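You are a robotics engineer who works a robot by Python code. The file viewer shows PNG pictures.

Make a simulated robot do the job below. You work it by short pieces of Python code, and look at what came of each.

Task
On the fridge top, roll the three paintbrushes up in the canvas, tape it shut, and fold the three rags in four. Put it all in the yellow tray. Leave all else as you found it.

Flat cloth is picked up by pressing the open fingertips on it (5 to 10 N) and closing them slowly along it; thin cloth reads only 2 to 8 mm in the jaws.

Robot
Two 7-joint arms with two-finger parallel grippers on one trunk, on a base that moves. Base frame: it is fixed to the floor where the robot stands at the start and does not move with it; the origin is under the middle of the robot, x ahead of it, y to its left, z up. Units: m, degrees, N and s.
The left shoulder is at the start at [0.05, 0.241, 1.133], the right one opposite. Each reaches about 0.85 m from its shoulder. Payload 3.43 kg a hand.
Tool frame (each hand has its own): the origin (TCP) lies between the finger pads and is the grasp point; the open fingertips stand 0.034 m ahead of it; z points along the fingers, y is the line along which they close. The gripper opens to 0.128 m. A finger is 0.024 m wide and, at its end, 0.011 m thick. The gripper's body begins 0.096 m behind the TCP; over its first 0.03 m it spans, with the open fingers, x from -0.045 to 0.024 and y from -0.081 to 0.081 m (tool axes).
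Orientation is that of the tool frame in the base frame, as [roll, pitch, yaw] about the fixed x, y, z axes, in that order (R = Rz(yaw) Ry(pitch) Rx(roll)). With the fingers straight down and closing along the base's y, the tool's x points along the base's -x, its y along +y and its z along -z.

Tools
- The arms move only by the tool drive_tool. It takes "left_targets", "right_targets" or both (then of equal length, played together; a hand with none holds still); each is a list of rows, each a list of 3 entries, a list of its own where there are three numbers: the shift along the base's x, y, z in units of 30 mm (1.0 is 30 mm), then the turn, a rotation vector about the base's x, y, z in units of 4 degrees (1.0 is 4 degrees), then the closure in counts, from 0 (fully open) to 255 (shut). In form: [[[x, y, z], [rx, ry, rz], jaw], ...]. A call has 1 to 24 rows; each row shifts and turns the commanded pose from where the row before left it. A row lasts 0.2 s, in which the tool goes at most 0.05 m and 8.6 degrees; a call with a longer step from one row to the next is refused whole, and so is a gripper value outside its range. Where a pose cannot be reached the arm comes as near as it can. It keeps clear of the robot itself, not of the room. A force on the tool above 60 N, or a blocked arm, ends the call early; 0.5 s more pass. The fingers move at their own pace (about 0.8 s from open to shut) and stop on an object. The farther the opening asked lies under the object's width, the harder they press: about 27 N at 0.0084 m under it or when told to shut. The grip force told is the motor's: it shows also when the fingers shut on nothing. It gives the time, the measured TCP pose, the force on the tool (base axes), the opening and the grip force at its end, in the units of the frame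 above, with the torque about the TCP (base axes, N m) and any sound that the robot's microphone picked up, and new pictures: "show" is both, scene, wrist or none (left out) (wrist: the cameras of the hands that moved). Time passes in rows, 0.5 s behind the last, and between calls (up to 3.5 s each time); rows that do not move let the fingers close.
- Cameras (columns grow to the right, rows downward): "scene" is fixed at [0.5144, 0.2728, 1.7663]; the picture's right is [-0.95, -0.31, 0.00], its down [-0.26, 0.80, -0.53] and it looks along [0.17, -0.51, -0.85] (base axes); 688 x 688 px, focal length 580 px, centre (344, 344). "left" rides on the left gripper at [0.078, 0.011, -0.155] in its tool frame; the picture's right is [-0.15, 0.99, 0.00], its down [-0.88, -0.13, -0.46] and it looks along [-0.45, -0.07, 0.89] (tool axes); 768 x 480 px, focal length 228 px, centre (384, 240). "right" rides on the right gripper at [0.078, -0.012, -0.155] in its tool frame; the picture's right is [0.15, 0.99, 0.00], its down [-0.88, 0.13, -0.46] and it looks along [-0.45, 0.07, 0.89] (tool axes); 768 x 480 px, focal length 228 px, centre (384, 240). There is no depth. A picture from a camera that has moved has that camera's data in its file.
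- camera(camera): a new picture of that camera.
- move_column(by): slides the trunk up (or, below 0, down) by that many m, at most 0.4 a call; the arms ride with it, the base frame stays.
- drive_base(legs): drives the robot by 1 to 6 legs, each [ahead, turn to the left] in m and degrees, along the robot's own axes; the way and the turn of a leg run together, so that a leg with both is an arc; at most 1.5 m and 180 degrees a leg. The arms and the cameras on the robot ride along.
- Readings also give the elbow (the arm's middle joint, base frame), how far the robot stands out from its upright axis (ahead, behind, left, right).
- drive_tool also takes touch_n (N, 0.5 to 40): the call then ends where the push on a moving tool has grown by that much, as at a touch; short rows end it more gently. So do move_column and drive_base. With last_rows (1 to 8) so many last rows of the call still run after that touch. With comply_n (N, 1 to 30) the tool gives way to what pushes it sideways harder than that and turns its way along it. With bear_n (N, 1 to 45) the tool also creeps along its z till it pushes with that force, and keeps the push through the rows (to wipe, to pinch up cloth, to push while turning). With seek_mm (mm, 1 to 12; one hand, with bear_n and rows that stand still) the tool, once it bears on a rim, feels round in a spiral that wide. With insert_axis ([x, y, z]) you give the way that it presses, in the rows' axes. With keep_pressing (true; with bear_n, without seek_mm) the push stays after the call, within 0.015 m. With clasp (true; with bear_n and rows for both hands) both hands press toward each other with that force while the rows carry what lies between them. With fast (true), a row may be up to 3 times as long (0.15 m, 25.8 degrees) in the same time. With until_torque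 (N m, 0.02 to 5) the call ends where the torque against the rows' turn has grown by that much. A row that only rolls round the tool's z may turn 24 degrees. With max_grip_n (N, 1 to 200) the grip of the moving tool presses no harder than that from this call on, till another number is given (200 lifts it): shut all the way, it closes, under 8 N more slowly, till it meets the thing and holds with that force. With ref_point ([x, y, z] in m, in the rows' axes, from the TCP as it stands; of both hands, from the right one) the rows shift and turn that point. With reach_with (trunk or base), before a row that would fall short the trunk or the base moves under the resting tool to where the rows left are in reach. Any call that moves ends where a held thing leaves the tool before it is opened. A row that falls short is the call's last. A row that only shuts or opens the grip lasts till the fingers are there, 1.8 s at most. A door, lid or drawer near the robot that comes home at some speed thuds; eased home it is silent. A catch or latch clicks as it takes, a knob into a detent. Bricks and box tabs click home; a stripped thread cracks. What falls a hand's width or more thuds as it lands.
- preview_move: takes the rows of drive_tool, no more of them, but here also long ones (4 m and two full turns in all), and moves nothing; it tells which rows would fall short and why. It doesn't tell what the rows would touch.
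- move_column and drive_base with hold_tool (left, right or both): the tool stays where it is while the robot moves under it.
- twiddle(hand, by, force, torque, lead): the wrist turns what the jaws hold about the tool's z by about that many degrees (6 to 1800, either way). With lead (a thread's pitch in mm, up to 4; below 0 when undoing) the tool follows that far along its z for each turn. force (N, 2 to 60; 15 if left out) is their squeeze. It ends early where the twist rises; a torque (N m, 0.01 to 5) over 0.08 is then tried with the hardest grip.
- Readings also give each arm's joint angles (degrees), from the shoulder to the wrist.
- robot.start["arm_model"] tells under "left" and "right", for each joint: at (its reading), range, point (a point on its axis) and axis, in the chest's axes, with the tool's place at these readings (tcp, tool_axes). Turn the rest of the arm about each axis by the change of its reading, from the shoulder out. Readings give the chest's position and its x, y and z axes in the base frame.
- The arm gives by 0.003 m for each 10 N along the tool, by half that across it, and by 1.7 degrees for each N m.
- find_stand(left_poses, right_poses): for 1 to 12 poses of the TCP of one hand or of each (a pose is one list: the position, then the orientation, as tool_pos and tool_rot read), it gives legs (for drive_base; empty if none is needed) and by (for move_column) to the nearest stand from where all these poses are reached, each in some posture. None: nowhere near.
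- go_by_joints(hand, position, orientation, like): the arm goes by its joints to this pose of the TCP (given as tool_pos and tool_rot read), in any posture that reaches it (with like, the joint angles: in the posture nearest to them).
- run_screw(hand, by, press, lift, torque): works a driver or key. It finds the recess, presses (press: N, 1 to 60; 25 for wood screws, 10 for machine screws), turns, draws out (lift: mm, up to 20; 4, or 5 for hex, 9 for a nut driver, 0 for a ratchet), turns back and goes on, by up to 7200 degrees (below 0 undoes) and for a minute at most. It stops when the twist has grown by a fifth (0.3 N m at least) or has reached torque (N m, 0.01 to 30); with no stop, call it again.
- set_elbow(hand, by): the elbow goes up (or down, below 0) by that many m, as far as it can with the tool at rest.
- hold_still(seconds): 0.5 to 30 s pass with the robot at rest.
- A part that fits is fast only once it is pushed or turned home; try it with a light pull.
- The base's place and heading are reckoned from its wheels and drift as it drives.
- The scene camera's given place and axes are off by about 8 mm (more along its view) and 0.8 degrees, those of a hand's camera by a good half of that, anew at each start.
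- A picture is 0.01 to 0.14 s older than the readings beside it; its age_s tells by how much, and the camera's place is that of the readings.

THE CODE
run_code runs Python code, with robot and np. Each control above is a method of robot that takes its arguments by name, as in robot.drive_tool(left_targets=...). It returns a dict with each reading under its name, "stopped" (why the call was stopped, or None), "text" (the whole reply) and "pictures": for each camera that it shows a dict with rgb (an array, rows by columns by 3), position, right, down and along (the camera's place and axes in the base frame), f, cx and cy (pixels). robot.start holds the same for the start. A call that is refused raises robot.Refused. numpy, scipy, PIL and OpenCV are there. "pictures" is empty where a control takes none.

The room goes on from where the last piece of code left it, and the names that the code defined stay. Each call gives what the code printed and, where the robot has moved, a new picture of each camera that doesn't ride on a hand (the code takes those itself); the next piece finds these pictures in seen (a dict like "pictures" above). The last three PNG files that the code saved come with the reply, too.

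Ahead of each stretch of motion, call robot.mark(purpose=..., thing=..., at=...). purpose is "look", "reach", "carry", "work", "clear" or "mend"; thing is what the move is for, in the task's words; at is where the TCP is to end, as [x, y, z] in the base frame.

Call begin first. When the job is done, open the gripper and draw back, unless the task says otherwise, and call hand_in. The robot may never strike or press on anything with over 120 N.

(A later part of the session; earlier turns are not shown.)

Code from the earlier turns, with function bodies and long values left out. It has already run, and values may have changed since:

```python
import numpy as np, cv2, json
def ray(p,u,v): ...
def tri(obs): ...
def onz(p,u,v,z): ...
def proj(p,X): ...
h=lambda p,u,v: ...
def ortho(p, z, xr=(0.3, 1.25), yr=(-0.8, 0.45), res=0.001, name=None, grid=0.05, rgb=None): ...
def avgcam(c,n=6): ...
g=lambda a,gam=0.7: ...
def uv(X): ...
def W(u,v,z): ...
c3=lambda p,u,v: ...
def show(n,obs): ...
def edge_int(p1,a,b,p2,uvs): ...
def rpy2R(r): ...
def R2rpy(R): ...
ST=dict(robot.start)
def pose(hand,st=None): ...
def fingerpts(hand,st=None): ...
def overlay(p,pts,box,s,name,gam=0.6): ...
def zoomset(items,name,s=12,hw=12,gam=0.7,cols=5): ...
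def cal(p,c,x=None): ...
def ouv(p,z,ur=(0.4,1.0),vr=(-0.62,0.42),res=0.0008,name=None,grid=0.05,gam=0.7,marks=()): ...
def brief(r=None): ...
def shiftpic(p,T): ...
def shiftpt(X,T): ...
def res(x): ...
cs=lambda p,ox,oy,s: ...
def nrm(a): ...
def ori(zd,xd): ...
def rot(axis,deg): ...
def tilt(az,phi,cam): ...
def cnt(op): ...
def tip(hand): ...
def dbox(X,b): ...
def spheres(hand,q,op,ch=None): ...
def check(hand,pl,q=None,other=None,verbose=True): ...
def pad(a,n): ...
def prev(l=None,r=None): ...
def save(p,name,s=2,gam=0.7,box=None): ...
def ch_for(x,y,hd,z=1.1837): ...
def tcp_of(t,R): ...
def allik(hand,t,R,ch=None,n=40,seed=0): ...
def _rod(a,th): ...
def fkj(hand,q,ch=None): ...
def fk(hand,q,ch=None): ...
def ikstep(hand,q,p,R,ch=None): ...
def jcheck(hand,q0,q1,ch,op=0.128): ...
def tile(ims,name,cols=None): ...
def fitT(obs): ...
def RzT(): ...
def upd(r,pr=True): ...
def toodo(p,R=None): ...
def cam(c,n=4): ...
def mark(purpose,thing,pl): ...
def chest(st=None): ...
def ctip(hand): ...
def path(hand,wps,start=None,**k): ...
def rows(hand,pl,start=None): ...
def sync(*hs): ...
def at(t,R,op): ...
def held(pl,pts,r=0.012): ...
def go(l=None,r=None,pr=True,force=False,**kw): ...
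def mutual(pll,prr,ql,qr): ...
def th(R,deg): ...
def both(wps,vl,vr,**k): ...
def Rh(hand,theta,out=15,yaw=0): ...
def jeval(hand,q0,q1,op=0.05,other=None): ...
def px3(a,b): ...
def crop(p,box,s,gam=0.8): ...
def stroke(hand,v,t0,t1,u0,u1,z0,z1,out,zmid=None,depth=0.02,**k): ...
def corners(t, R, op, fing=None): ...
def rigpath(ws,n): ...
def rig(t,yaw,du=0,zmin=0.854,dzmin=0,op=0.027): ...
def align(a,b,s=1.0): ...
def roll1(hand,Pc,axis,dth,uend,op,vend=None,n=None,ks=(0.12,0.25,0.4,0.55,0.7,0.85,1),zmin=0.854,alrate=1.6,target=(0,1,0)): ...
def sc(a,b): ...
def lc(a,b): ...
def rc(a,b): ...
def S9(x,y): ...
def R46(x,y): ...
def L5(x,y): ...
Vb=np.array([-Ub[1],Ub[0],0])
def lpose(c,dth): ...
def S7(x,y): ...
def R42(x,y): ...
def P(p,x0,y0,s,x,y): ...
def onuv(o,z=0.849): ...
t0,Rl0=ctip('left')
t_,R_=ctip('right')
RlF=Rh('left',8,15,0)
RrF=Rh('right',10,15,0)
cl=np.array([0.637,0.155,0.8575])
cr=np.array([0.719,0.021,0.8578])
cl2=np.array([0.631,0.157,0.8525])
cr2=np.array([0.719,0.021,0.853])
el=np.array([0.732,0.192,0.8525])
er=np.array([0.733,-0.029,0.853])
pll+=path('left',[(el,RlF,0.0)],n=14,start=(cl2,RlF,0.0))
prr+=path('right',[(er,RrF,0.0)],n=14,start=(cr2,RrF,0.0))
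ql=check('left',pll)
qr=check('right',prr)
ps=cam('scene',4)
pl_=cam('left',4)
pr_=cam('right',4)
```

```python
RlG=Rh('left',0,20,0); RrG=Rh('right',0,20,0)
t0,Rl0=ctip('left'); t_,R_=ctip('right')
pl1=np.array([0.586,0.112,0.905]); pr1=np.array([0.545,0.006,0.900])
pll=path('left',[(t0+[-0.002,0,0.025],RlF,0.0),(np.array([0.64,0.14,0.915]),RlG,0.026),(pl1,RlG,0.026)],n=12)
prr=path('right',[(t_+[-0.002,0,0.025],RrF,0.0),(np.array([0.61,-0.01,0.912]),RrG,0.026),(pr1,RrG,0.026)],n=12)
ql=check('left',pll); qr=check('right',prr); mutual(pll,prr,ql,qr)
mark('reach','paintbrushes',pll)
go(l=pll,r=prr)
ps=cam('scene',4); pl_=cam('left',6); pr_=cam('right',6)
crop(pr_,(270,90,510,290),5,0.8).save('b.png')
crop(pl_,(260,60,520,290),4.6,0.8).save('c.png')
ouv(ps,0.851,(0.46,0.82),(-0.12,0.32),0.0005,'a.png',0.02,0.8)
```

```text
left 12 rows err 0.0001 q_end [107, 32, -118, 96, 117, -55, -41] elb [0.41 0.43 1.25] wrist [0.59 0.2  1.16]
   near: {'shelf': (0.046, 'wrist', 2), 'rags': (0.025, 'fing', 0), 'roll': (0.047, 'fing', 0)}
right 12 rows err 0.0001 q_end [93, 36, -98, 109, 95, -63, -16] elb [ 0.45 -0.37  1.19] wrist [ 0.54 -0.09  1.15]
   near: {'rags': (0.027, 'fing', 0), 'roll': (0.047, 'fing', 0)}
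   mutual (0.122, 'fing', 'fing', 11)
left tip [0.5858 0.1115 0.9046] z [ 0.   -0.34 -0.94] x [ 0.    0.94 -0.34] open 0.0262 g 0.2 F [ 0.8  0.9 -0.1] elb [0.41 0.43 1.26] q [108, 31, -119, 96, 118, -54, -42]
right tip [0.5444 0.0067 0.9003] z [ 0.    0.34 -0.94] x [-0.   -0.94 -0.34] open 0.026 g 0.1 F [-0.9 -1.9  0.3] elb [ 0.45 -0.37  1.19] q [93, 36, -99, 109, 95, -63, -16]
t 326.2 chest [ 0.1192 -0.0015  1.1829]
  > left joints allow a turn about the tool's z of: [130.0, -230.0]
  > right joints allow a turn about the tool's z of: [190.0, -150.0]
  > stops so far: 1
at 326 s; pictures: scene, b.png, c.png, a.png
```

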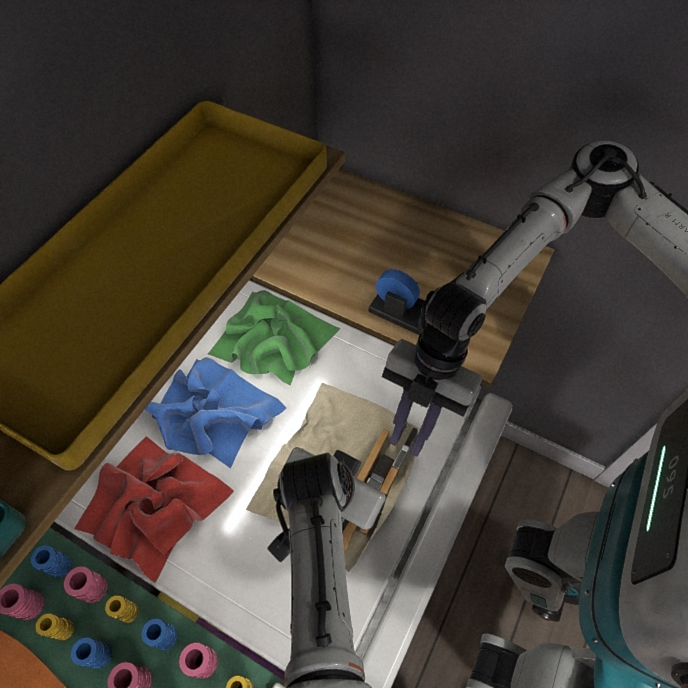

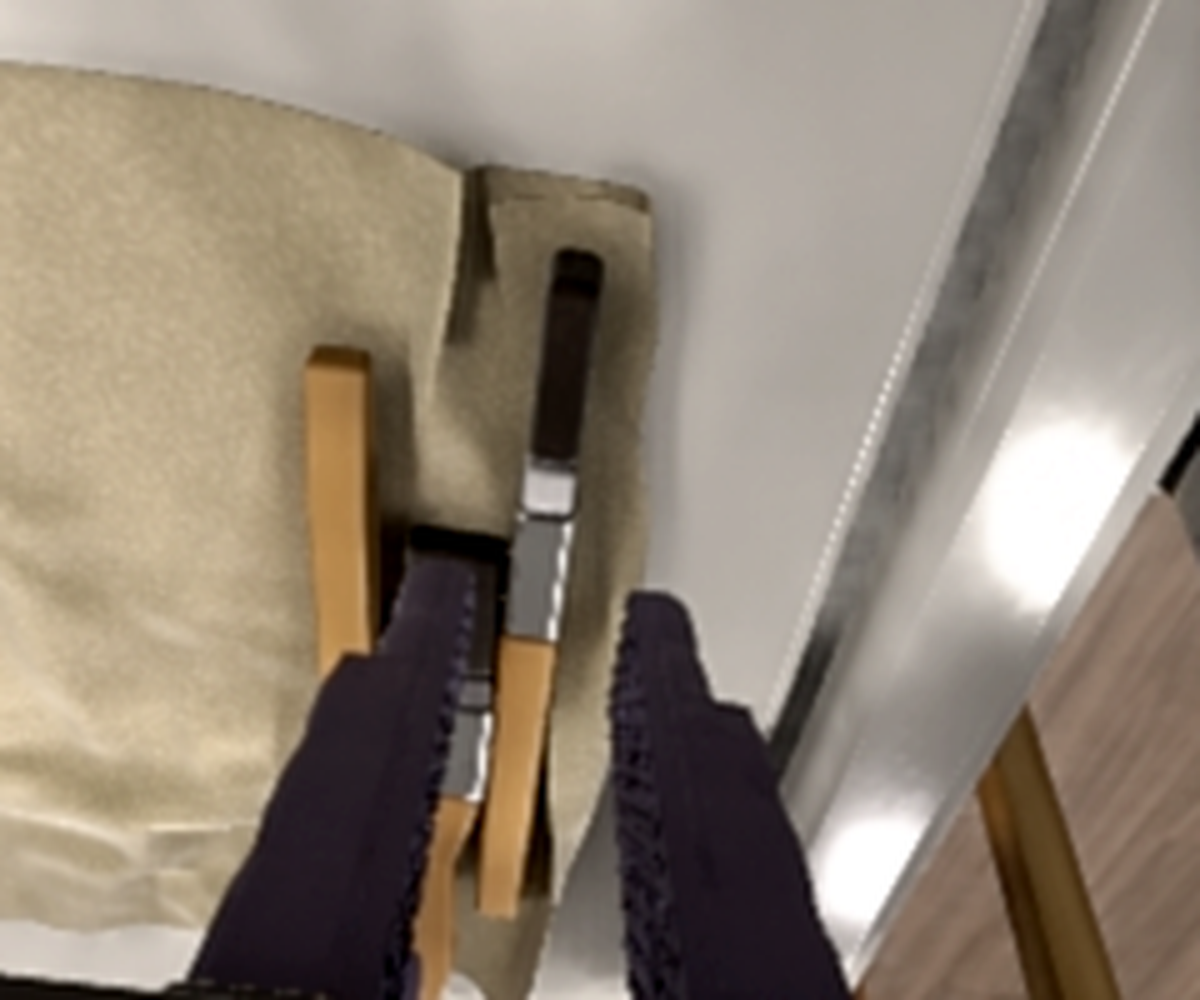

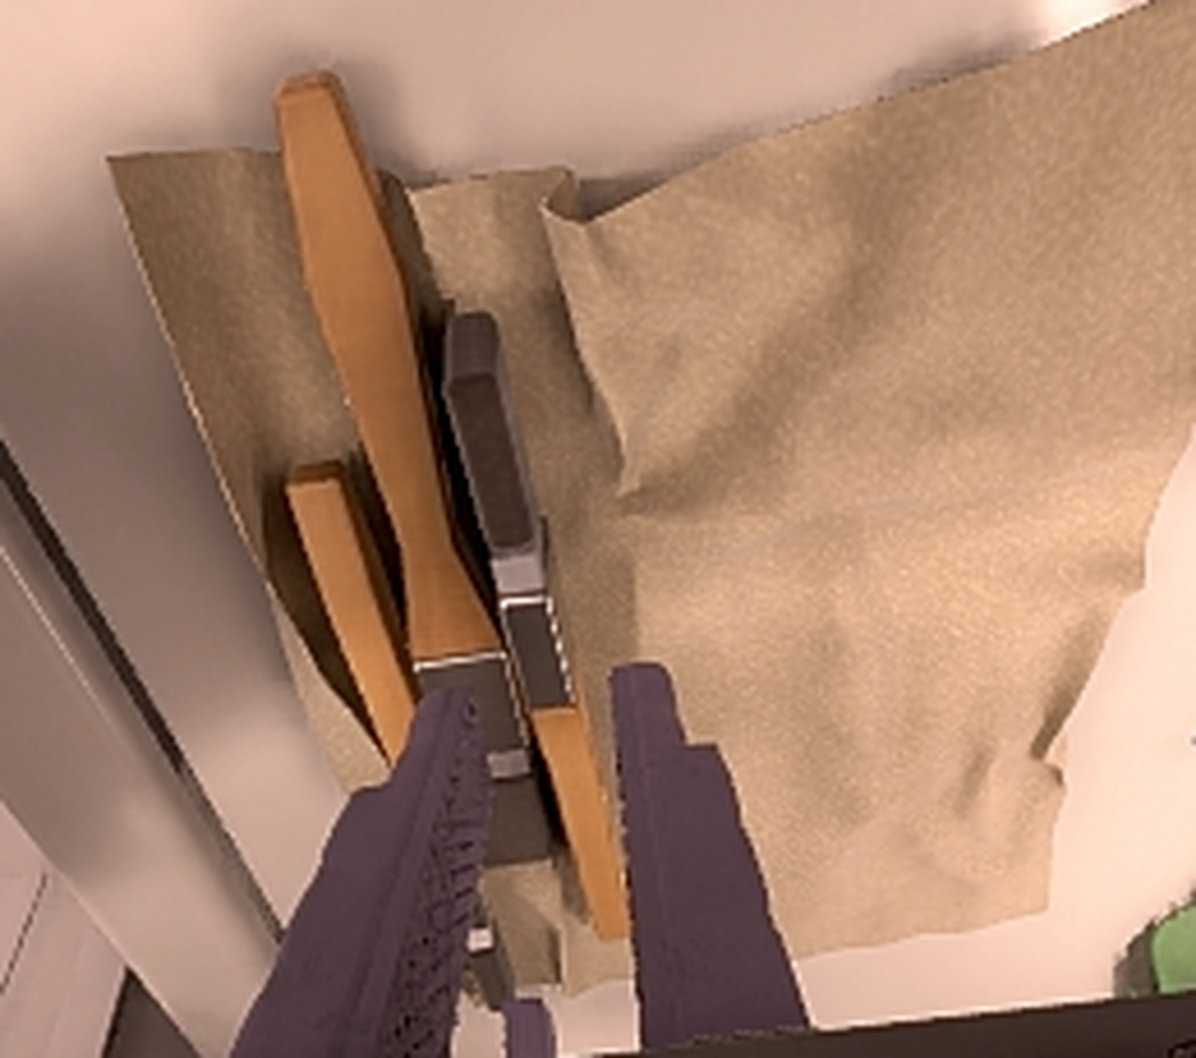

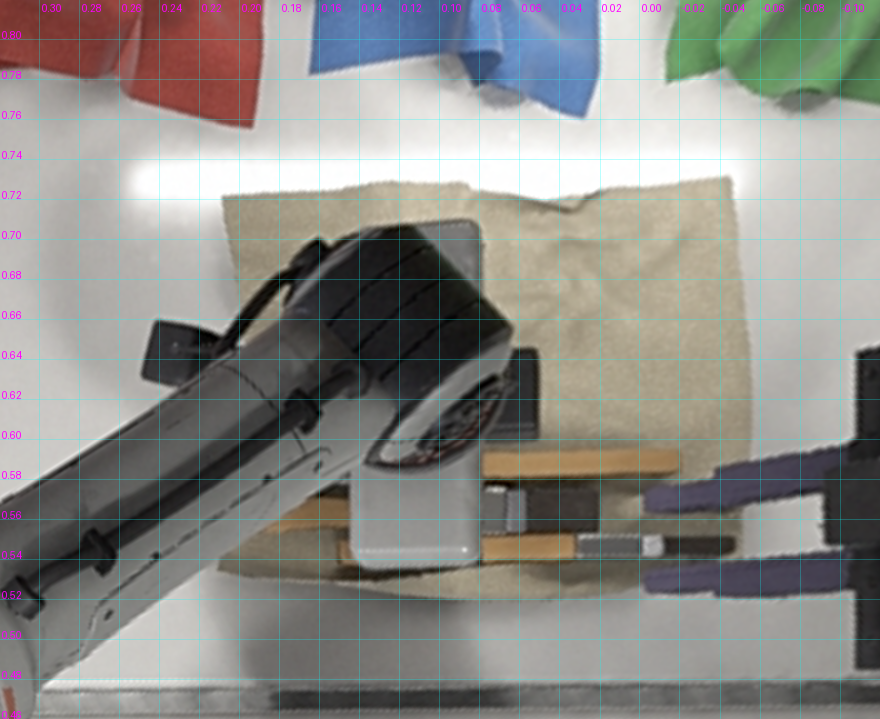

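```python
R5=lambda x,y:P(pr_,270,90,5,x,y); L46=lambda x,y:P(pl_,260,60,4.6,x,y)
show('wide handle end top',[R5(340,365),L46(612,938)])
show('narrow handle end top',[R5(498,914),L46(315,482)])
show('narrow fer L top',[R5(528,640),(ps,402.5,453)])
show('narrow fer R top',[R5(548,515),L46(481,928)])
show('mid fer L top near',[R5(478,797),L46(415,665)])
show('mid fer L top far',[R5(436,795),L46(503,658)])
show('mid bristle end near',[R5(508,562),L46(488,866)])
for z in (0.878,0.881): print(z,'wide fer L',onuv(L46(525,598),z),'R',onuv(L46(552,708),z),'bristle end',onuv(L46(472,376),z))
for z in (0.872,0.875): print(z,'narrow fer L',onuv(R5(528,640),z),'R',onuv(R5(548,515),z),'bristle end',onuv(R5(575,298),z))
print('mid handle end',onuv(L46(305,92),0.861))
print('NL',onuv(L46(107,158),0.852),onuv(L46(107,158),0.862))
```

```text
wide handle end top [ 0.5744 -0.1239  0.8602] uv [ 0.5874 -0.0171  0.8602] [0.0015, 0.0015]
narrow handle end top [0.5627 0.0476 0.8617] uv [0.5446 0.1493 0.8617] [0.0006, 0.0006]
narrow fer L top [ 0.5403 -0.0821  0.8882] uv [0.5462 0.0177 0.8882] [0.0021, 0.0021]
narrow fer R top [ 0.5395 -0.0954  0.8664] uv [0.5479 0.0045 0.8664] [0.0004, 0.0004]
mid fer L top near [ 0.5623 -0.0029  0.8605] uv [0.5534 0.0996 0.8605] [0.0015, 0.0015]
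mid fer L top far [ 0.5778 -0.0066  0.8613] uv [0.5693 0.0988 0.8613] [0.0037, 0.0037]
mid bristle end near [ 0.5492 -0.0781  0.8588] uv [0.5542 0.0233 0.8588] [0.0001, 0.0001]
0.878 wide fer L [0.5827 0.1255 0.878 ] R [0.5836 0.0953 0.878 ] bristle end [0.5815 0.1722 0.878 ]
0.881 wide fer L [0.583  0.1275 0.881 ] R [0.5839 0.0978 0.881 ] bristle end [0.5818 0.1734 0.881 ]
0.872 narrow fer L [0.548  0.0326 0.872 ] R [5.476e-01 5.000e-04 8.720e-01] bristle end [ 0.5483 -0.0422  0.872 ]
0.875 narrow fer L [0.5481 0.0299 0.875 ] R [ 0.5477 -0.0016  0.875 ] bristle end [ 0.5484 -0.0436  0.875 ]
mid handle end [0.5632 0.2131 0.861 ]
NL [0.5255 0.2075 0.852 ] [0.5291 0.2095 0.862 ]
at 326 s; pictures: none, as the robot has not moved
```

```python
RlG=Rh('left',0,12,1.5); RrG=Rh('right',0,12,1.5)
print(RlG[:,1],uv(RlG[:,1]))
gl=np.array([0.5835,0.107,0.871]); gr=np.array([0.548,0.020,0.866])
pll=path('left',[(gl,RlG,0.024)],n=6)+[at(gl,RlG,0.0)]
prr=path('right',[(gr,RrG,0.022)],n=6)+[at(gr,RrG,0.0)]
ql=check('left',pll); qr=check('right',prr); mutual(pll,prr,ql,qr)
mark('reach','paintbrushes',pll)
go(l=pll,r=prr,max_grip_n=18)
pl_=cam('left',3); pr_=cam('right',3)
crop(pr_,(270,90,510,290),5,0.8).save('b.png')
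crop(pl_,(260,60,520,290),4.6,0.8).save('c.png')
```

```text
[ 0.98768834 -0.15643447  0.        ] [0.9997 0.0262 0.    ]
left 7 rows err 0.0002 q_end [108, 23, -123, 95, 113, -54, -33] elb [0.43 0.39 1.26] wrist [0.58 0.16 1.14]
   near: {'roll': (0.035, 'fing', 6)}
right 7 rows err 0.0001 q_end [92, 26, -102, 102, 92, -67, -13] elb [ 0.47 -0.32  1.19] wrist [ 0.55 -0.04  1.13]
   near: {'roll': (0.035, 'fing', 5)}
   mutual (0.062, 'body', 'body', 6)
left tip [0.5835 0.1063 0.8708] z [ 0.01 -0.21 -0.98] x [-0.02  0.98 -0.21] open 0.0114 g 16.5 F [0.2 0.3 1.3] elb [0.43 0.39 1.26] q [108, 23, -124, 95, 113, -53, -33]
right tip [0.548  0.021  0.8664] z [-0.    0.21 -0.98] x [ 0.02 -0.98 -0.21] open 0.0111 g 17.4 F [-0.1 -0.2  3.9] elb [ 0.47 -0.32  1.19] q [93, 26, -103, 102, 92, -66, -13]
t 328.9 chest [ 0.1192 -0.0015  1.1834]
  > left joints allow a turn about the tool's z of: [140.0, -220.0]
  > right joints allow a turn about the tool's z of: [210.0, -150.0]
  > stops so far: 1
at 329 s; pictures: scene, b.png, c.png
```

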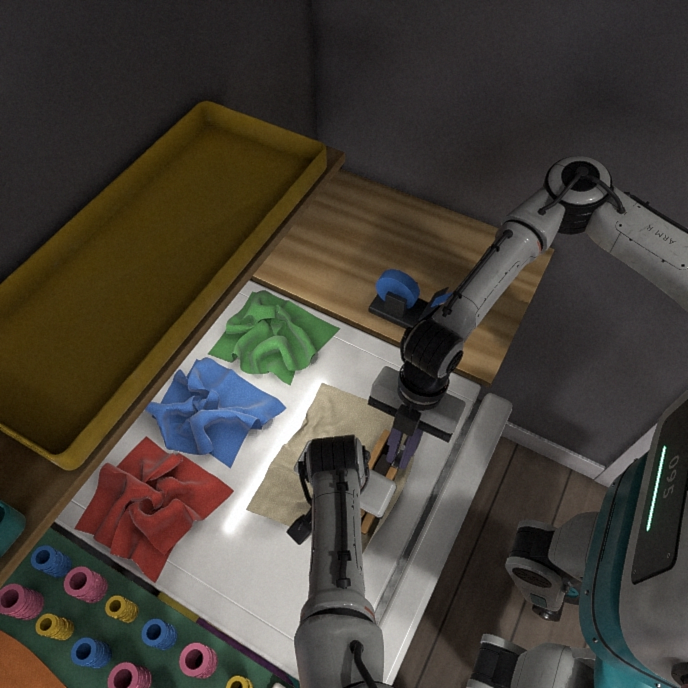

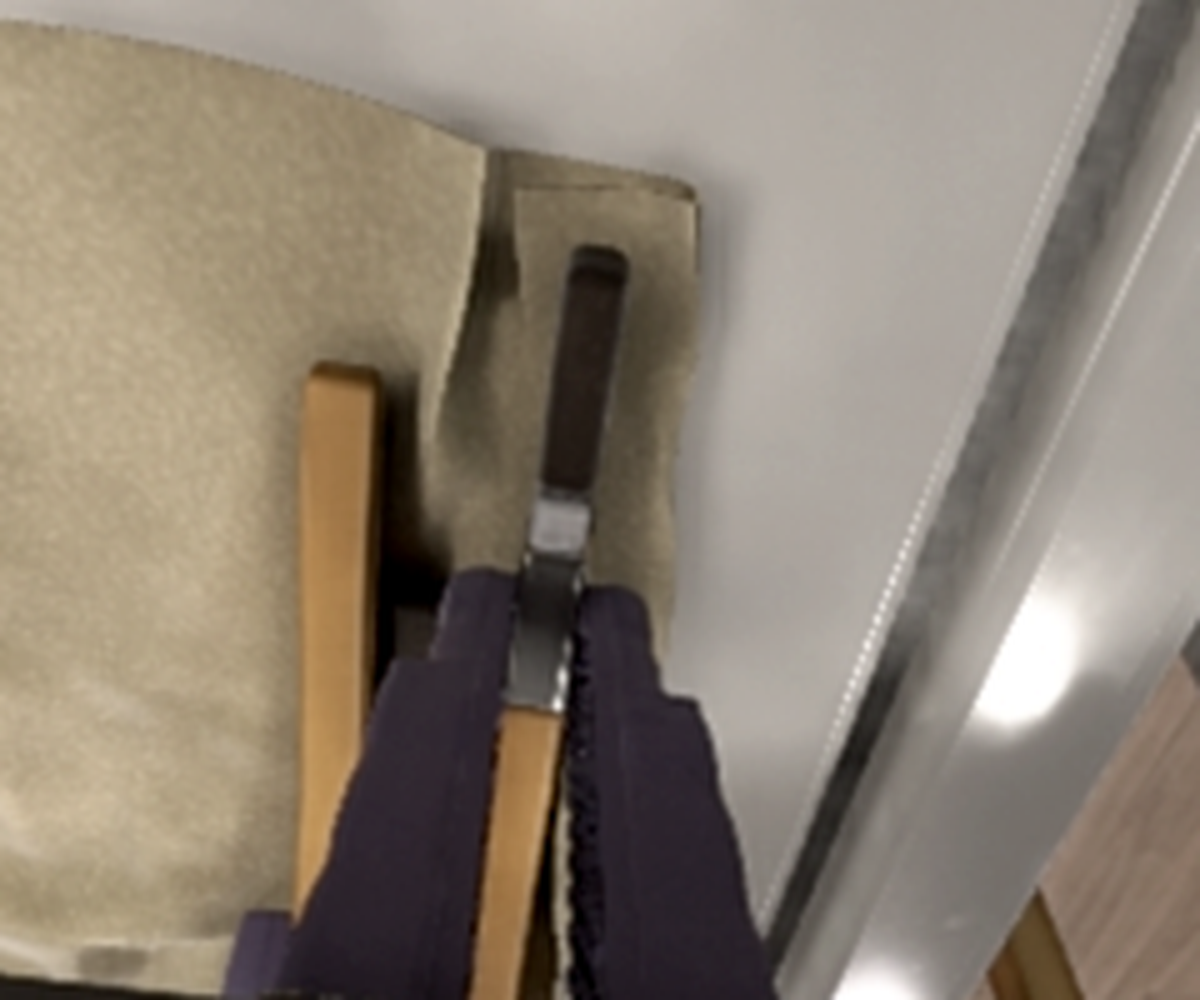

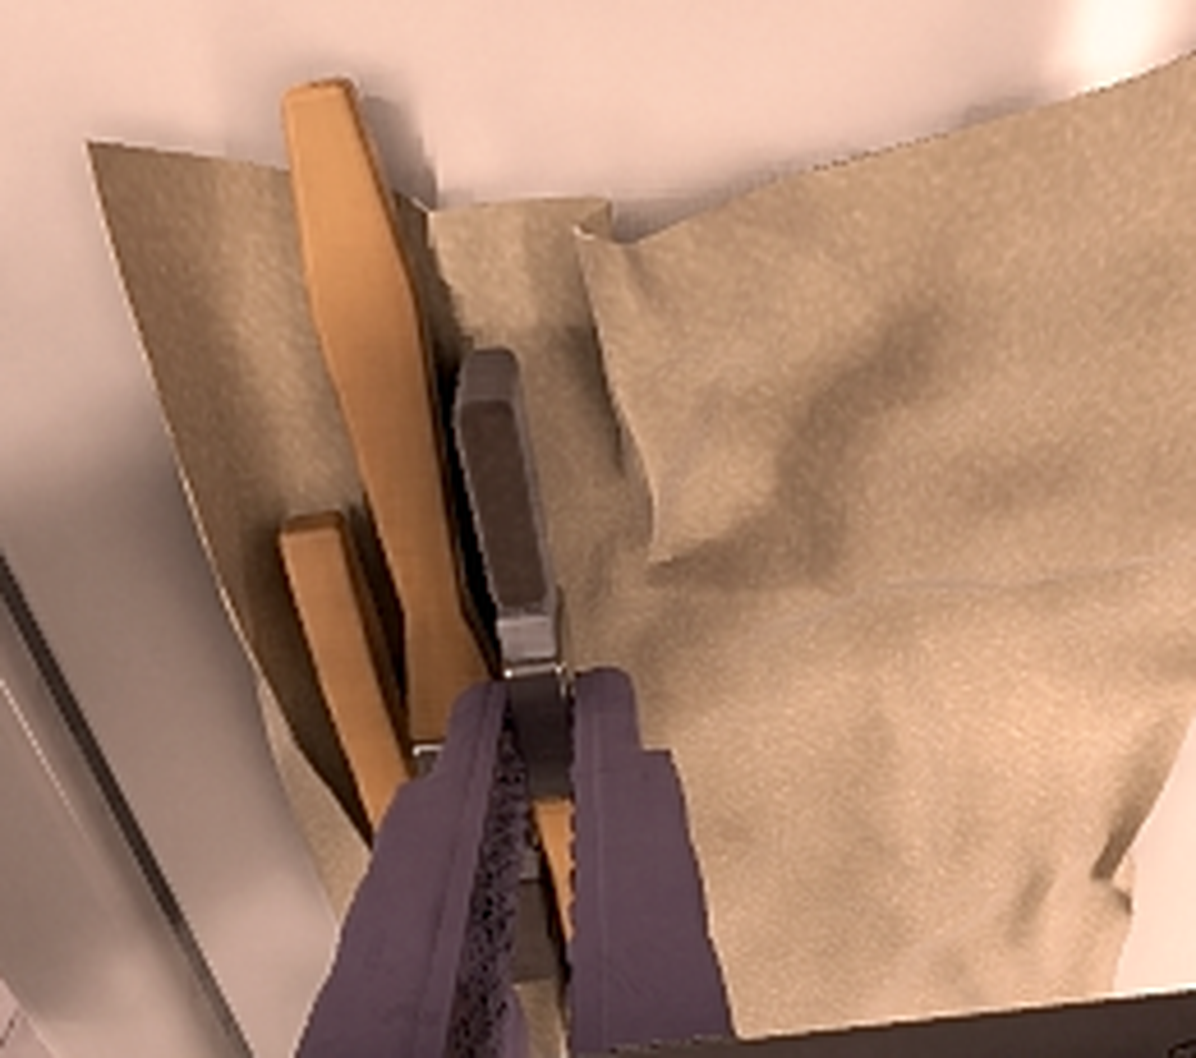

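```python
axv=rot([0,0,1],1.5)@Vb
RlP=rot(axv,-42)@RlG
tp=np.array([0.641,0.107,0.8715])
pll=path('left',[(gl+[0.004,0,0.018],RlG,0.0),(tp+[-0.008,0,0.014],rot(axv,-32)@RlG,0.0),(tp,RlP,0.0)],n=12)
zt=uv(RlP[:,2])
pll+=[at(tp,RlP,0.022)]+path('left',[(tp-zt*0.022,RlP,0.024),(np.array([0.585,0.135,0.915]),Rh('left',25,16,1.5),0.036)],n=9,start=(tp,RlP,0.022))
prr=path('right',[(gr+[0.004,0,0.022],RrG,0.0)],n=5); prr+=[prr[-1]]*(len(pll)-5)
ql=check('left',pll); qr=check('right',prr); mutual(pll,prr,ql,qr)
mark('carry','wide paintbrush',pll[:12])
go(l=pll,r=prr)
ps=cam('scene',4); pl_=cam('left',4); pr_=cam('right',4)
crop(pr_,(230,70,510,290),4.2,0.8).save('b.png')
crop(pl_,(280,40,580,290),4,0.8).save('c.png')
ouv(ps,0.857,(0.46,0.82),(-0.12,0.32),0.0005,'a.png',0.02,0.8)
```

```text
left 22 rows err 0.0001 q_end [122, 34, -134, 123, 71, -37, 1] elb [0.37 0.44 1.31] wrist [0.47 0.21 1.15]
   near: {'fridge': (0.044, 'fing', 12), 'roll': (0.005, 'fing', 12)}
right 22 rows err 0.0001 q_end [95, 26, -101, 102, 95, -68, -14] elb [ 0.47 -0.32  1.2 ] wrist [ 0.55 -0.04  1.15]
   near: {'roll': (0.043, 'fing', 0)}
   mutual (0.062, 'body', 'body', 3)
left tip [0.5852 0.1341 0.9146] z [ 0.42 -0.27 -0.87] x [ 0.09  0.96 -0.25] open 0.0354 g 0.0 F [-0.   0.2  0.6] elb [0.38 0.46 1.28] q [115, 39, -126, 123, 69, -44, -2]
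right tip [0.5523 0.0206 0.8883] z [-0.    0.21 -0.98] x [ 0.02 -0.98 -0.21] open 0.0111 g 17.7 F [-0.4 -1.   1.3] elb [ 0.47 -0.32  1.2 ] q [94, 26, -101, 102, 95, -69, -14]
t 333.9 chest [ 0.1193 -0.0017  1.1835]
  > left joints allow a turn about the tool's z of: [180.0, -190.0]
  > right joints allow a turn about the tool's z of: [210.0, -150.0]
  > stops so far: 1
at 334 s; pictures: scene, b.png, c.png, a.png
```

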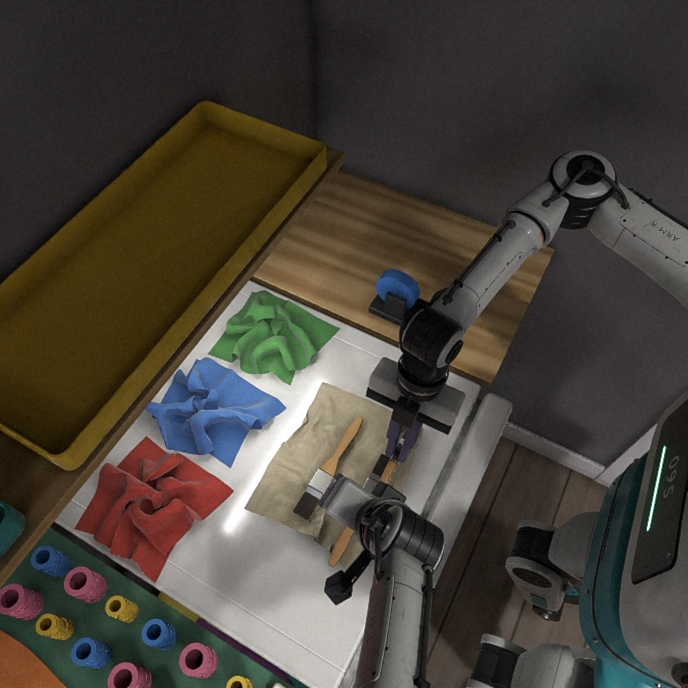

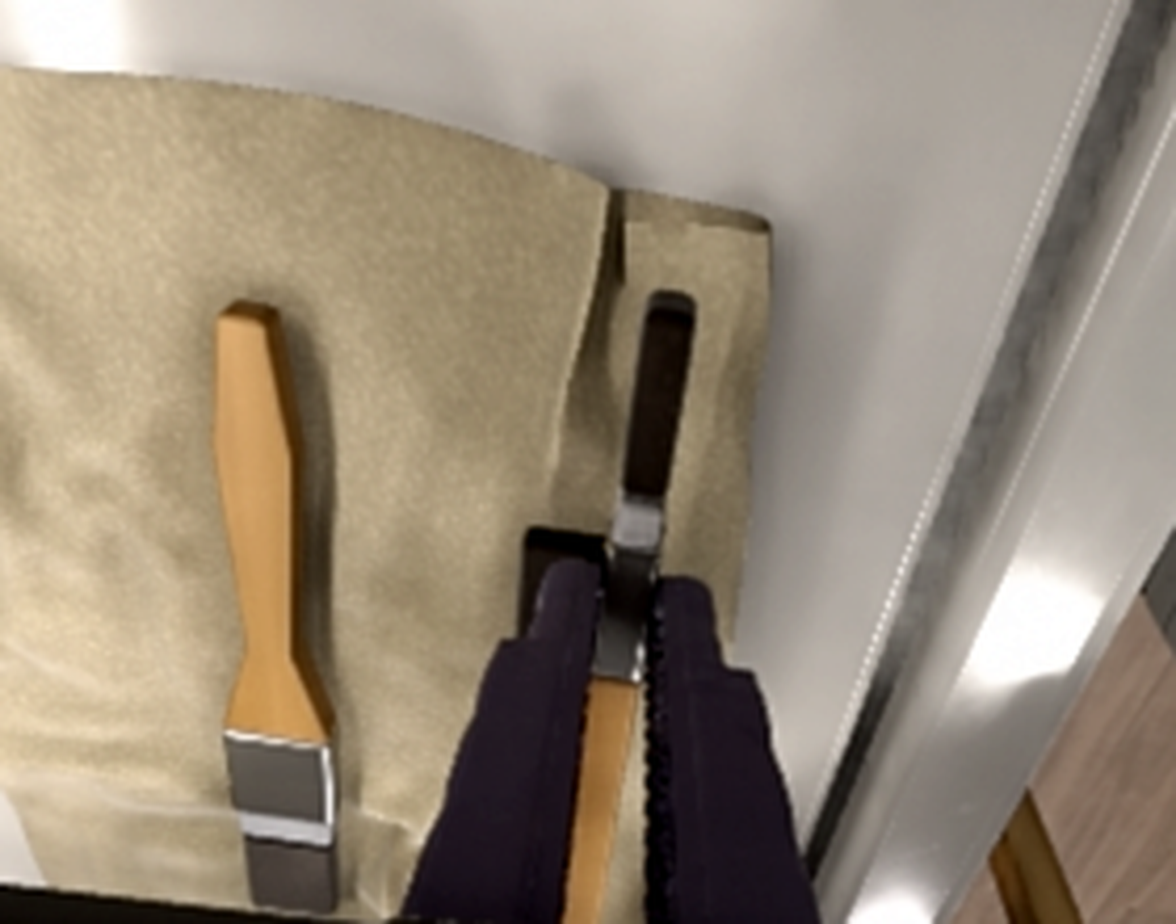

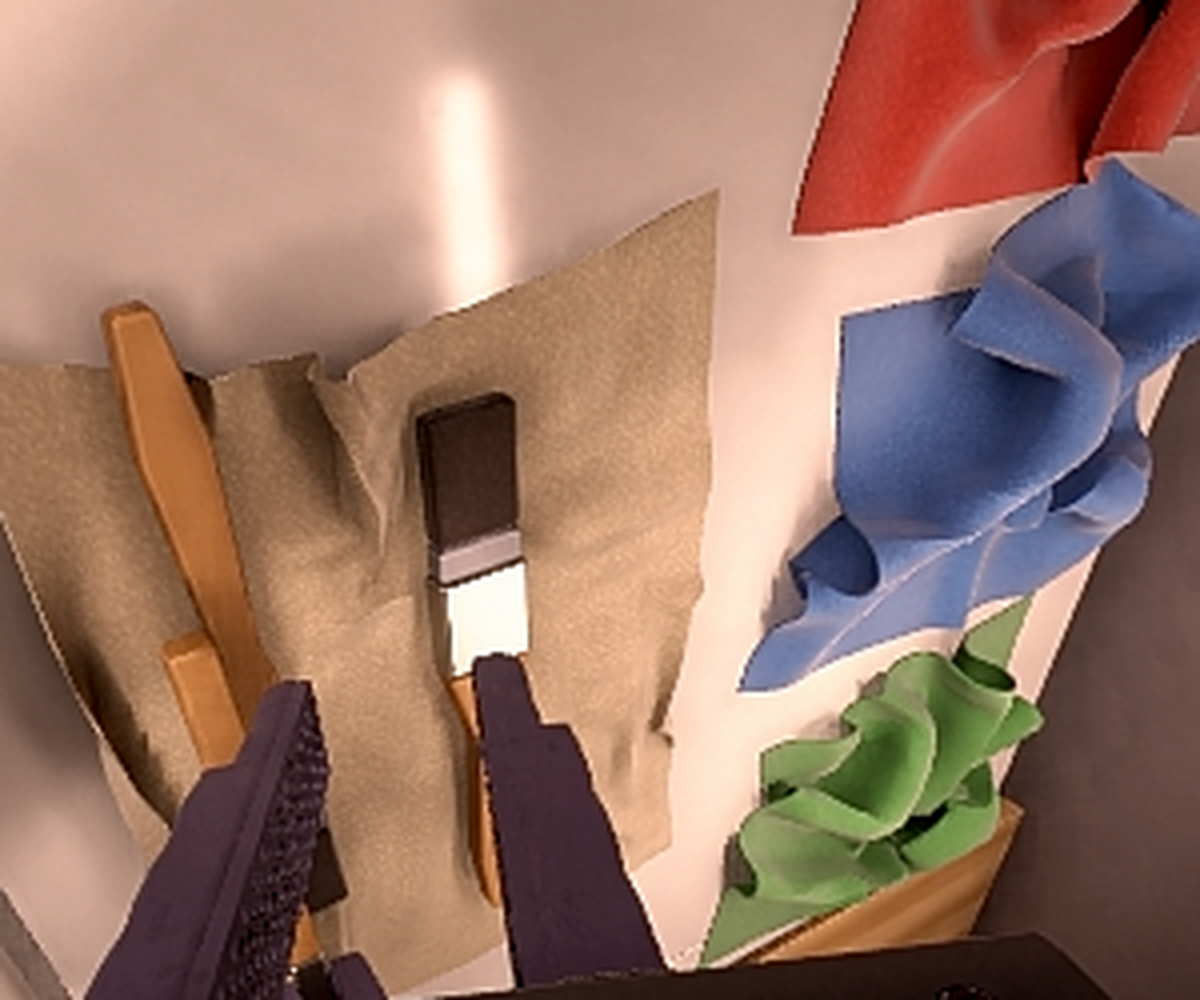

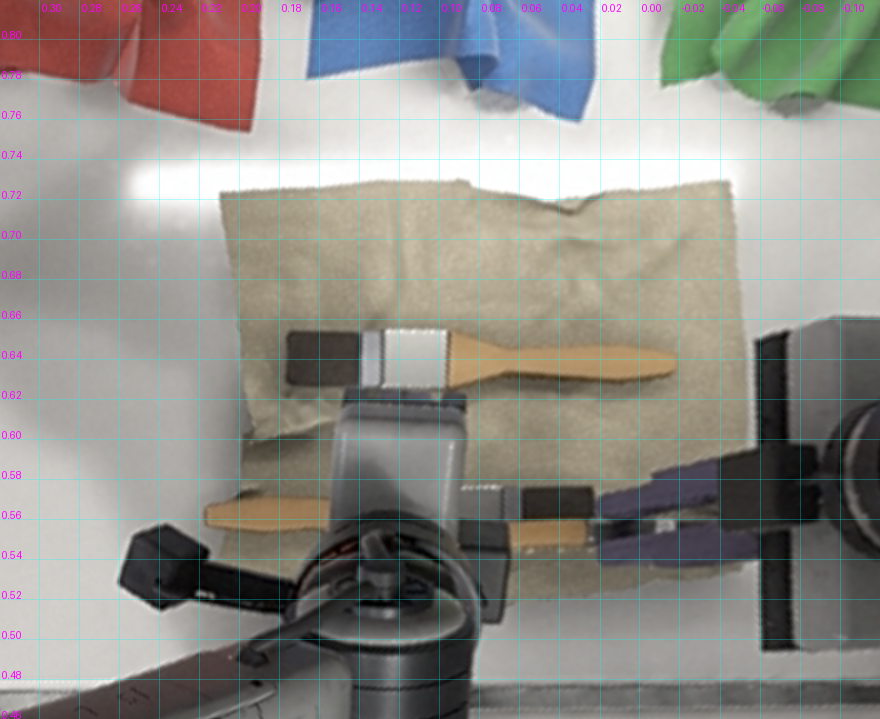

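```python
axv2=rot([0,0,1],0.0)@Vb
RrG0=Rh('right',0,12,-1.0)   # turn it parallel to the wide brush
RrP=rot(axv2,-44)@RrG0
tp=np.array([0.612,0.045,0.8695])
t_,R_=ctip('right'); t0,Rl0=ctip('left')
prr=path('right',[(np.array([0.585,0.036,0.885]),rot(axv2,-20)@RrG0,0.0),(tp+[-0.004,0,0.008],rot(axv2,-38)@RrG0,0.0),(tp,RrP,0.0)],n=10)
zt=uv(RrP[:,2])
prr+=[at(tp,RrP,0.021)]+path('right',[(tp-zt*0.022,RrP,0.023),(np.array([0.60,-0.03,0.92]),Rh('right',22,14,0),0.032)],n=10,start=(tp,RrP,0.021))
RlM=Rh('left',0,10,0)
pll=path('left',[(np.array([0.575,0.175,0.918]),Rh('left',12,14,0),0.036)],n=7); pll+=[pll[-1]]*6
pll+=path('left',[(np.array([0.563,0.162,0.885]),RlM,0.034)],n=len(prr)-len(pll),start=(np.array([0.575,0.175,0.918]),Rh('left',12,14,0),0.036))
ql=check('left',pll); qr=check('right',prr); mutual(pll,prr,ql,qr)
mark('carry','narrow paintbrush',prr[:10])
go(l=pll,r=prr)
ps=cam('scene',4); pl_=cam('left',4); pr_=cam('right',4)
crop(pr_,(230,70,510,290),4.2,0.8).save('b.png')
crop(pl_,(280,70,580,300),4,0.8).save('c.png')
ouv(ps,0.857,(0.46,0.82),(-0.12,0.32),0.0005,'a.png',0.02,0.8)
```

```text
left 21 rows err 0.0002 q_end [111, 33, -124, 102, 110, -57, -35] elb [0.4  0.43 1.27] wrist [0.56 0.21 1.15]
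   near: {'roll': (0.049, 'fing', 20)}
right 21 rows err 0.0001 q_end [104, 38, -109, 119, 72, -59, -2] elb [ 0.44 -0.38  1.24] wrist [ 0.5  -0.1   1.16]
   near: {'fridge': (0.043, 'fing', 10), 'roll': (0.023, 'fing', 9)}
   mutual (0.095, 'body', 'body', 2)
left tip [0.5625 0.1613 0.8844] z [ 0.   -0.17 -0.98] x [ 0.01  0.98 -0.17] open 0.0354 g 0.0 F [-0.2  1.   1.4] elb [0.4  0.44 1.26] q [108, 34, -120, 102, 107, -60, -34]
right tip [ 0.6    -0.0283  0.9209] z [ 0.36  0.25 -0.9 ] x [ 0.09 -0.97 -0.23] open 0.031 g 0.0 F [-0.9 -0.5  1.4] elb [ 0.44 -0.38  1.24] q [105, 38, -110, 119, 72, -59, -2]
t 338.9 chest [ 0.1193 -0.0014  1.1818]
  > left joints allow a turn about the tool's z of: [140.0, -220.0]
  > right joints allow a turn about the tool's z of: [180.0, -180.0]
  > stops so far: 1
at 339 s; pictures: scene, b.png, c.png, a.png
```

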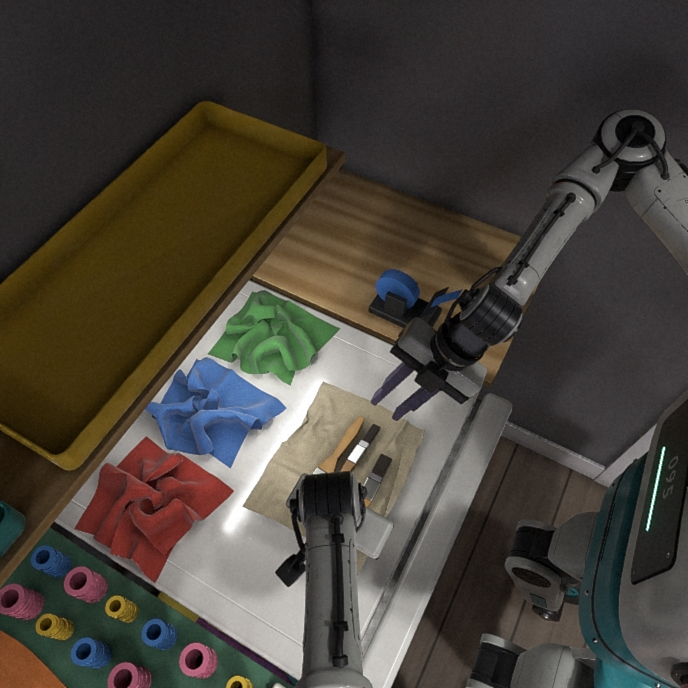

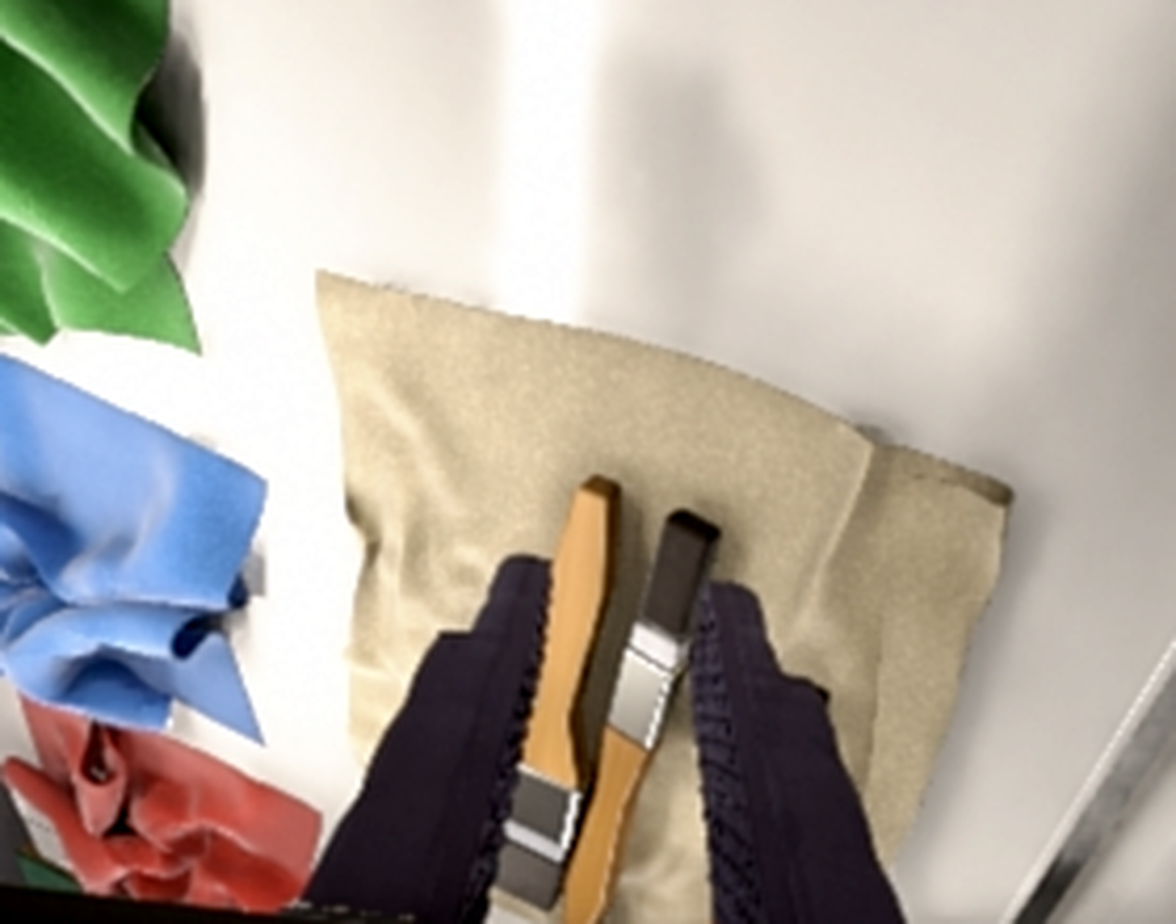

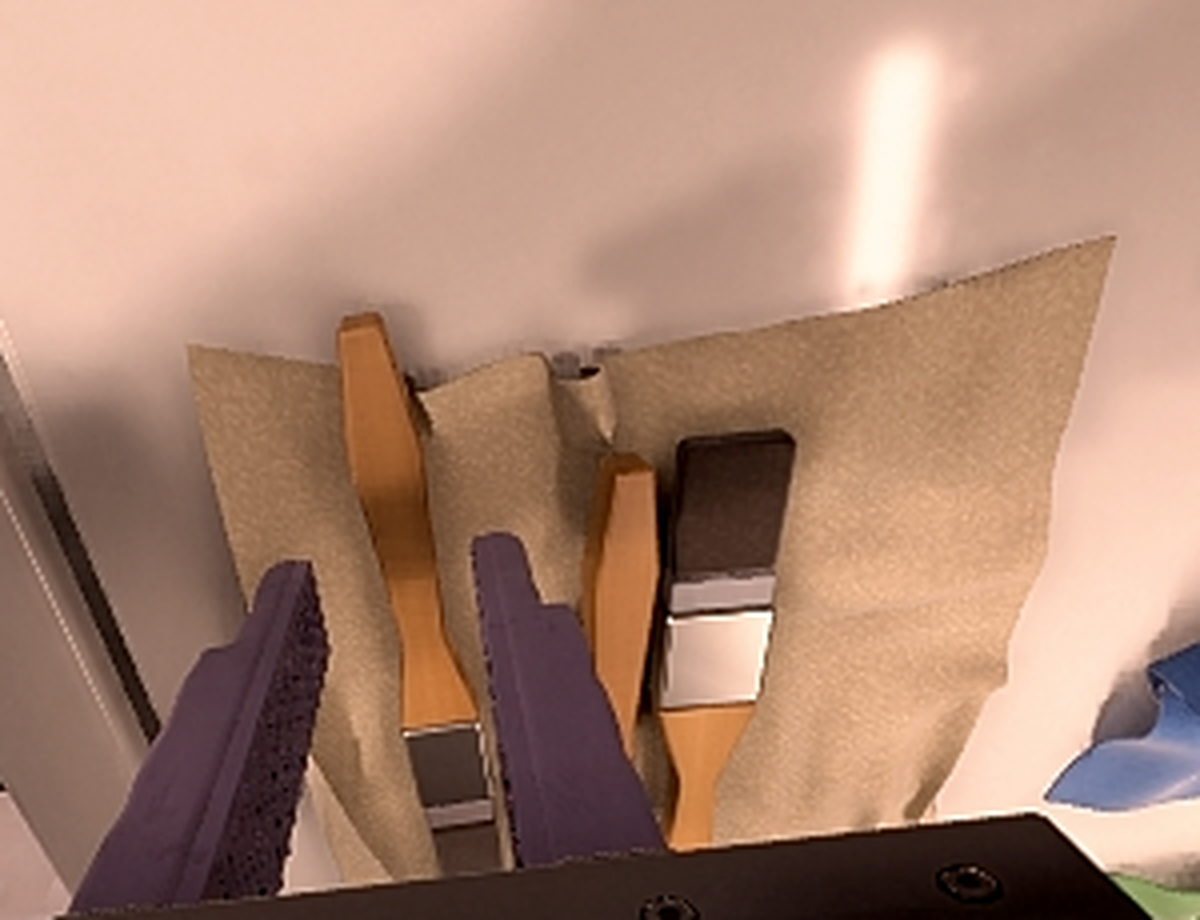

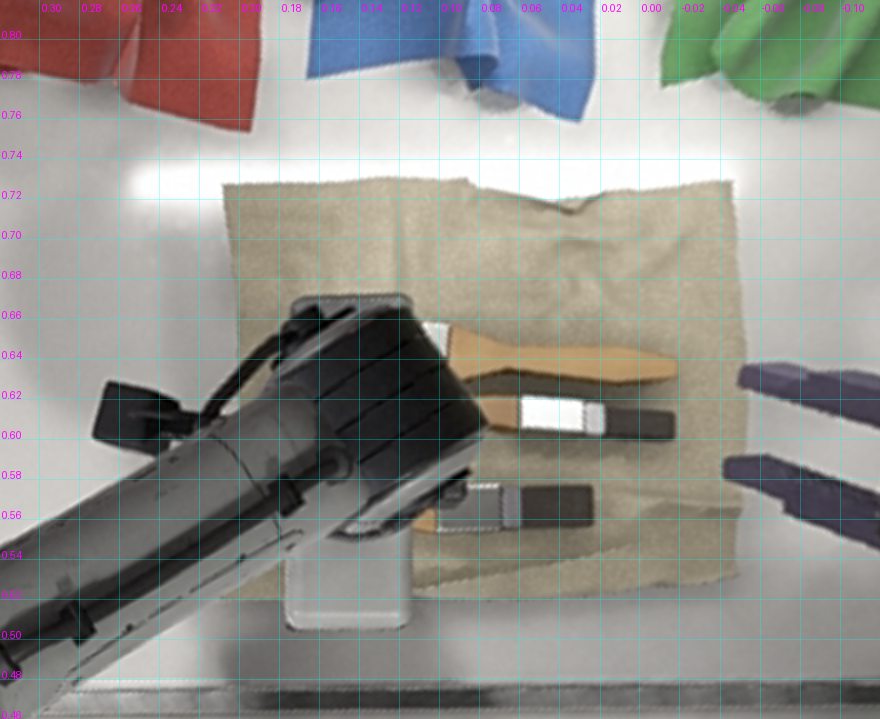

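```python
L4=lambda x,y:P(pl_,280,70,4,x,y); R42=lambda x,y:P(pr_,230,70,4.2,x,y)
z=0.861
for n,p in dict(wb1=(680,450),wb2=(793,440),wf1=(662,707),wf2=(762,700),nh=(630,475),nb1=(597,575),nb2=(657,570),mh=(360,332),mb1=(345,440),mb2=(422,435),mn1=(400,625),mn2=(438,620),mf1=(403,733),mf2=(477,725)).items(): print(n,onuv(L4(*p),z))
for n,p in dict(wh=(597,492),nb1=(668,525),nb2=(715,540),nf1=(607,727),nf2=(652,748),wbel1=(555,575),wbel2=(605,590)).items(): print(n,onuv(R42(*p),z))
print('corner FL',onuv(L4(1115,237)),'FR',onuv(R42(317,270)),'NL',onuv(L4(188,345)),'NRfold',onuv(R42(1013,495)))
```

```text
wb1 [0.6309 0.1759 0.861 ]
wb2 [0.6571 0.1741 0.861 ]
wf1 [0.6276 0.0983 0.861 ]
wf2 [0.6559 0.0961 0.861 ]
nh [0.6192 0.1714 0.861 ]
nb1 [0.6106 0.1451 0.861 ]
nb2 [0.6258 0.1441 0.861 ]
mh [0.5619 0.2139 0.861 ]
mb1 [0.554  0.1907 0.861 ]
mb2 [0.5717 0.1891 0.861 ]
mn1 [0.5583 0.1383 0.861 ]
mn2 [0.5685 0.1382 0.861 ]
mf1 [0.5532 0.1013 0.861 ]
mf2 [0.5747 0.1007 0.861 ]
wh [ 0.6368 -0.0193  0.861 ]
nb1 [ 0.6154 -0.017   0.861 ]
nb2 [ 0.6018 -0.0174  0.861 ]
nf1 [0.6242 0.0611 0.861 ]
nf2 [0.608  0.0622 0.861 ]
wbel1 [0.6472 0.0116 0.861 ]
wbel2 [0.6309 0.0103 0.861 ]
corner FL [0.7275 0.2048 0.849 ] FR [ 0.7341 -0.0498  0.849 ] NL [0.5217 0.2138 0.849 ] NRfold [ 0.5361 -0.0483  0.849 ]
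at 339 s; pictures: none, as the robot has not moved
```

```python
t_,R_=ctip('right'); t0,Rl0=ctip('left')
RlM=Rh('left',0,8,1.0)
gm=np.array([0.564,0.086,0.856])
pll=path('left',[(gm+[0,0.004,0.022],RlM,0.036),(gm,RlM,0.036)],n=9)+[at(gm,RlM,0.0)]
prr=path('right',[(np.array([0.575,-0.075,0.915]),Rh('right',10,20,0),0.0)],n=6); prr+=[prr[-1]]*4
ql=check('left',pll); qr=check('right',prr); mutual(pll,prr,ql,qr)
mark('reach','third paintbrush',pll)
go(l=pll,r=prr)
RlM2=Rh('left',0,8,-2.3)
tm=np.array([0.6275,0.045,0.869])
pll=path('left',[(gm+[0.004,-0.003,0.022],RlM,0.0),(tm+[-0.004,0.003,0.011],RlM2,0.0),(tm,RlM2,0.0)],n=11)
prr=[at(*ctip('right'),0.0)]*len(pll)
ql=check('left',pll); qr=check('right',prr); mutual(pll,prr,ql,qr)
if ST['left_opening']>0.018:
    mark('carry','third paintbrush',pll)
    go(l=pll)
ps=cam('scene',4); pl_=cam('left',4); pr_=cam('right',4)
crop(pr_,(230,70,510,290),4.2,0.8).save('b.png')
crop(pl_,(230,20,550,280),3.8,0.8).save('c.png')
```

```text
left 10 rows err 0.0002 q_end [105, 19, -120, 96, 106, -57, -24] elb [0.44 0.37 1.25] wrist [0.56 0.12 1.12]
   near: {'roll': (0.02, 'fing', 8)}
right 10 rows err 0.0002 q_end [103, 51, -109, 117, 92, -56, -23] elb [ 0.4  -0.43  1.22] wrist [ 0.53 -0.17  1.16]
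   near: {}
   mutual (0.147, 'body', 'fing', 9)
left tip [0.5635 0.085  0.8549] z [ 0.   -0.14 -0.99] x [-0.02  0.99 -0.14] open 0.0232 g 15.6 F [-0.5  0.3  1.2] elb [0.44 0.36 1.25] q [105, 19, -121, 96, 106, -56, -24]
right tip [ 0.575  -0.0738  0.9153] z [ 0.17  0.34 -0.92] x [ 0.06 -0.94 -0.34] open 0.0 g 3.6 F [-0.8 -1.4  2.3] elb [ 0.4  -0.43  1.22] q [103, 51, -109, 117, 91, -56, -22]
t 342.0 chest [ 0.1193 -0.0015  1.1824]
  > left joints allow a turn about the tool's z of: [150.0, -210.0]
  > right joints allow a turn about the tool's z of: [190.0, -150.0]
  > stops so far: 1
left 11 rows err 0.0002 q_end [101, 8, -116, 74, 113, -64, -38] elb [0.46 0.31 1.23] wrist [0.63 0.08 1.14]
   near: {'roll': (0.029, 'fing', 0)}
right 11 rows err 0.0 q_end [103, 51, -109, 117, 92, -56, -23] elb [ 0.4  -0.43  1.22] wrist [ 0.53 -0.17  1.16]
   near: {}
   mutual (0.117, 'body', 'body', 9)
left tip [0.6276 0.0439 0.8683] z [-0.   -0.14 -0.99] x [ 0.04  0.99 -0.14] open 0.0232 g 15.2 F [-1.   0.2  1.8] elb [0.46 0.31 1.23] q [100, 9, -115, 74, 112, -64, -37]
right tip [ 0.5751 -0.0738  0.9154] z [ 0.17  0.34 -0.92] x [ 0.06 -0.94 -0.34] open 0.0 g 3.3 F [-1.  -1.3  2.4] elb [ 0.4  -0.43  1.22] q [103, 51, -109, 117, 91, -56, -22]
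t 344.6 chest [ 0.1193 -0.0015  1.1821]
  > left joints allow a turn about the tool's z of: [130.0, -230.0]
  > stops so far: 1
at 345 s; pictures: scene, b.png, c.png
```

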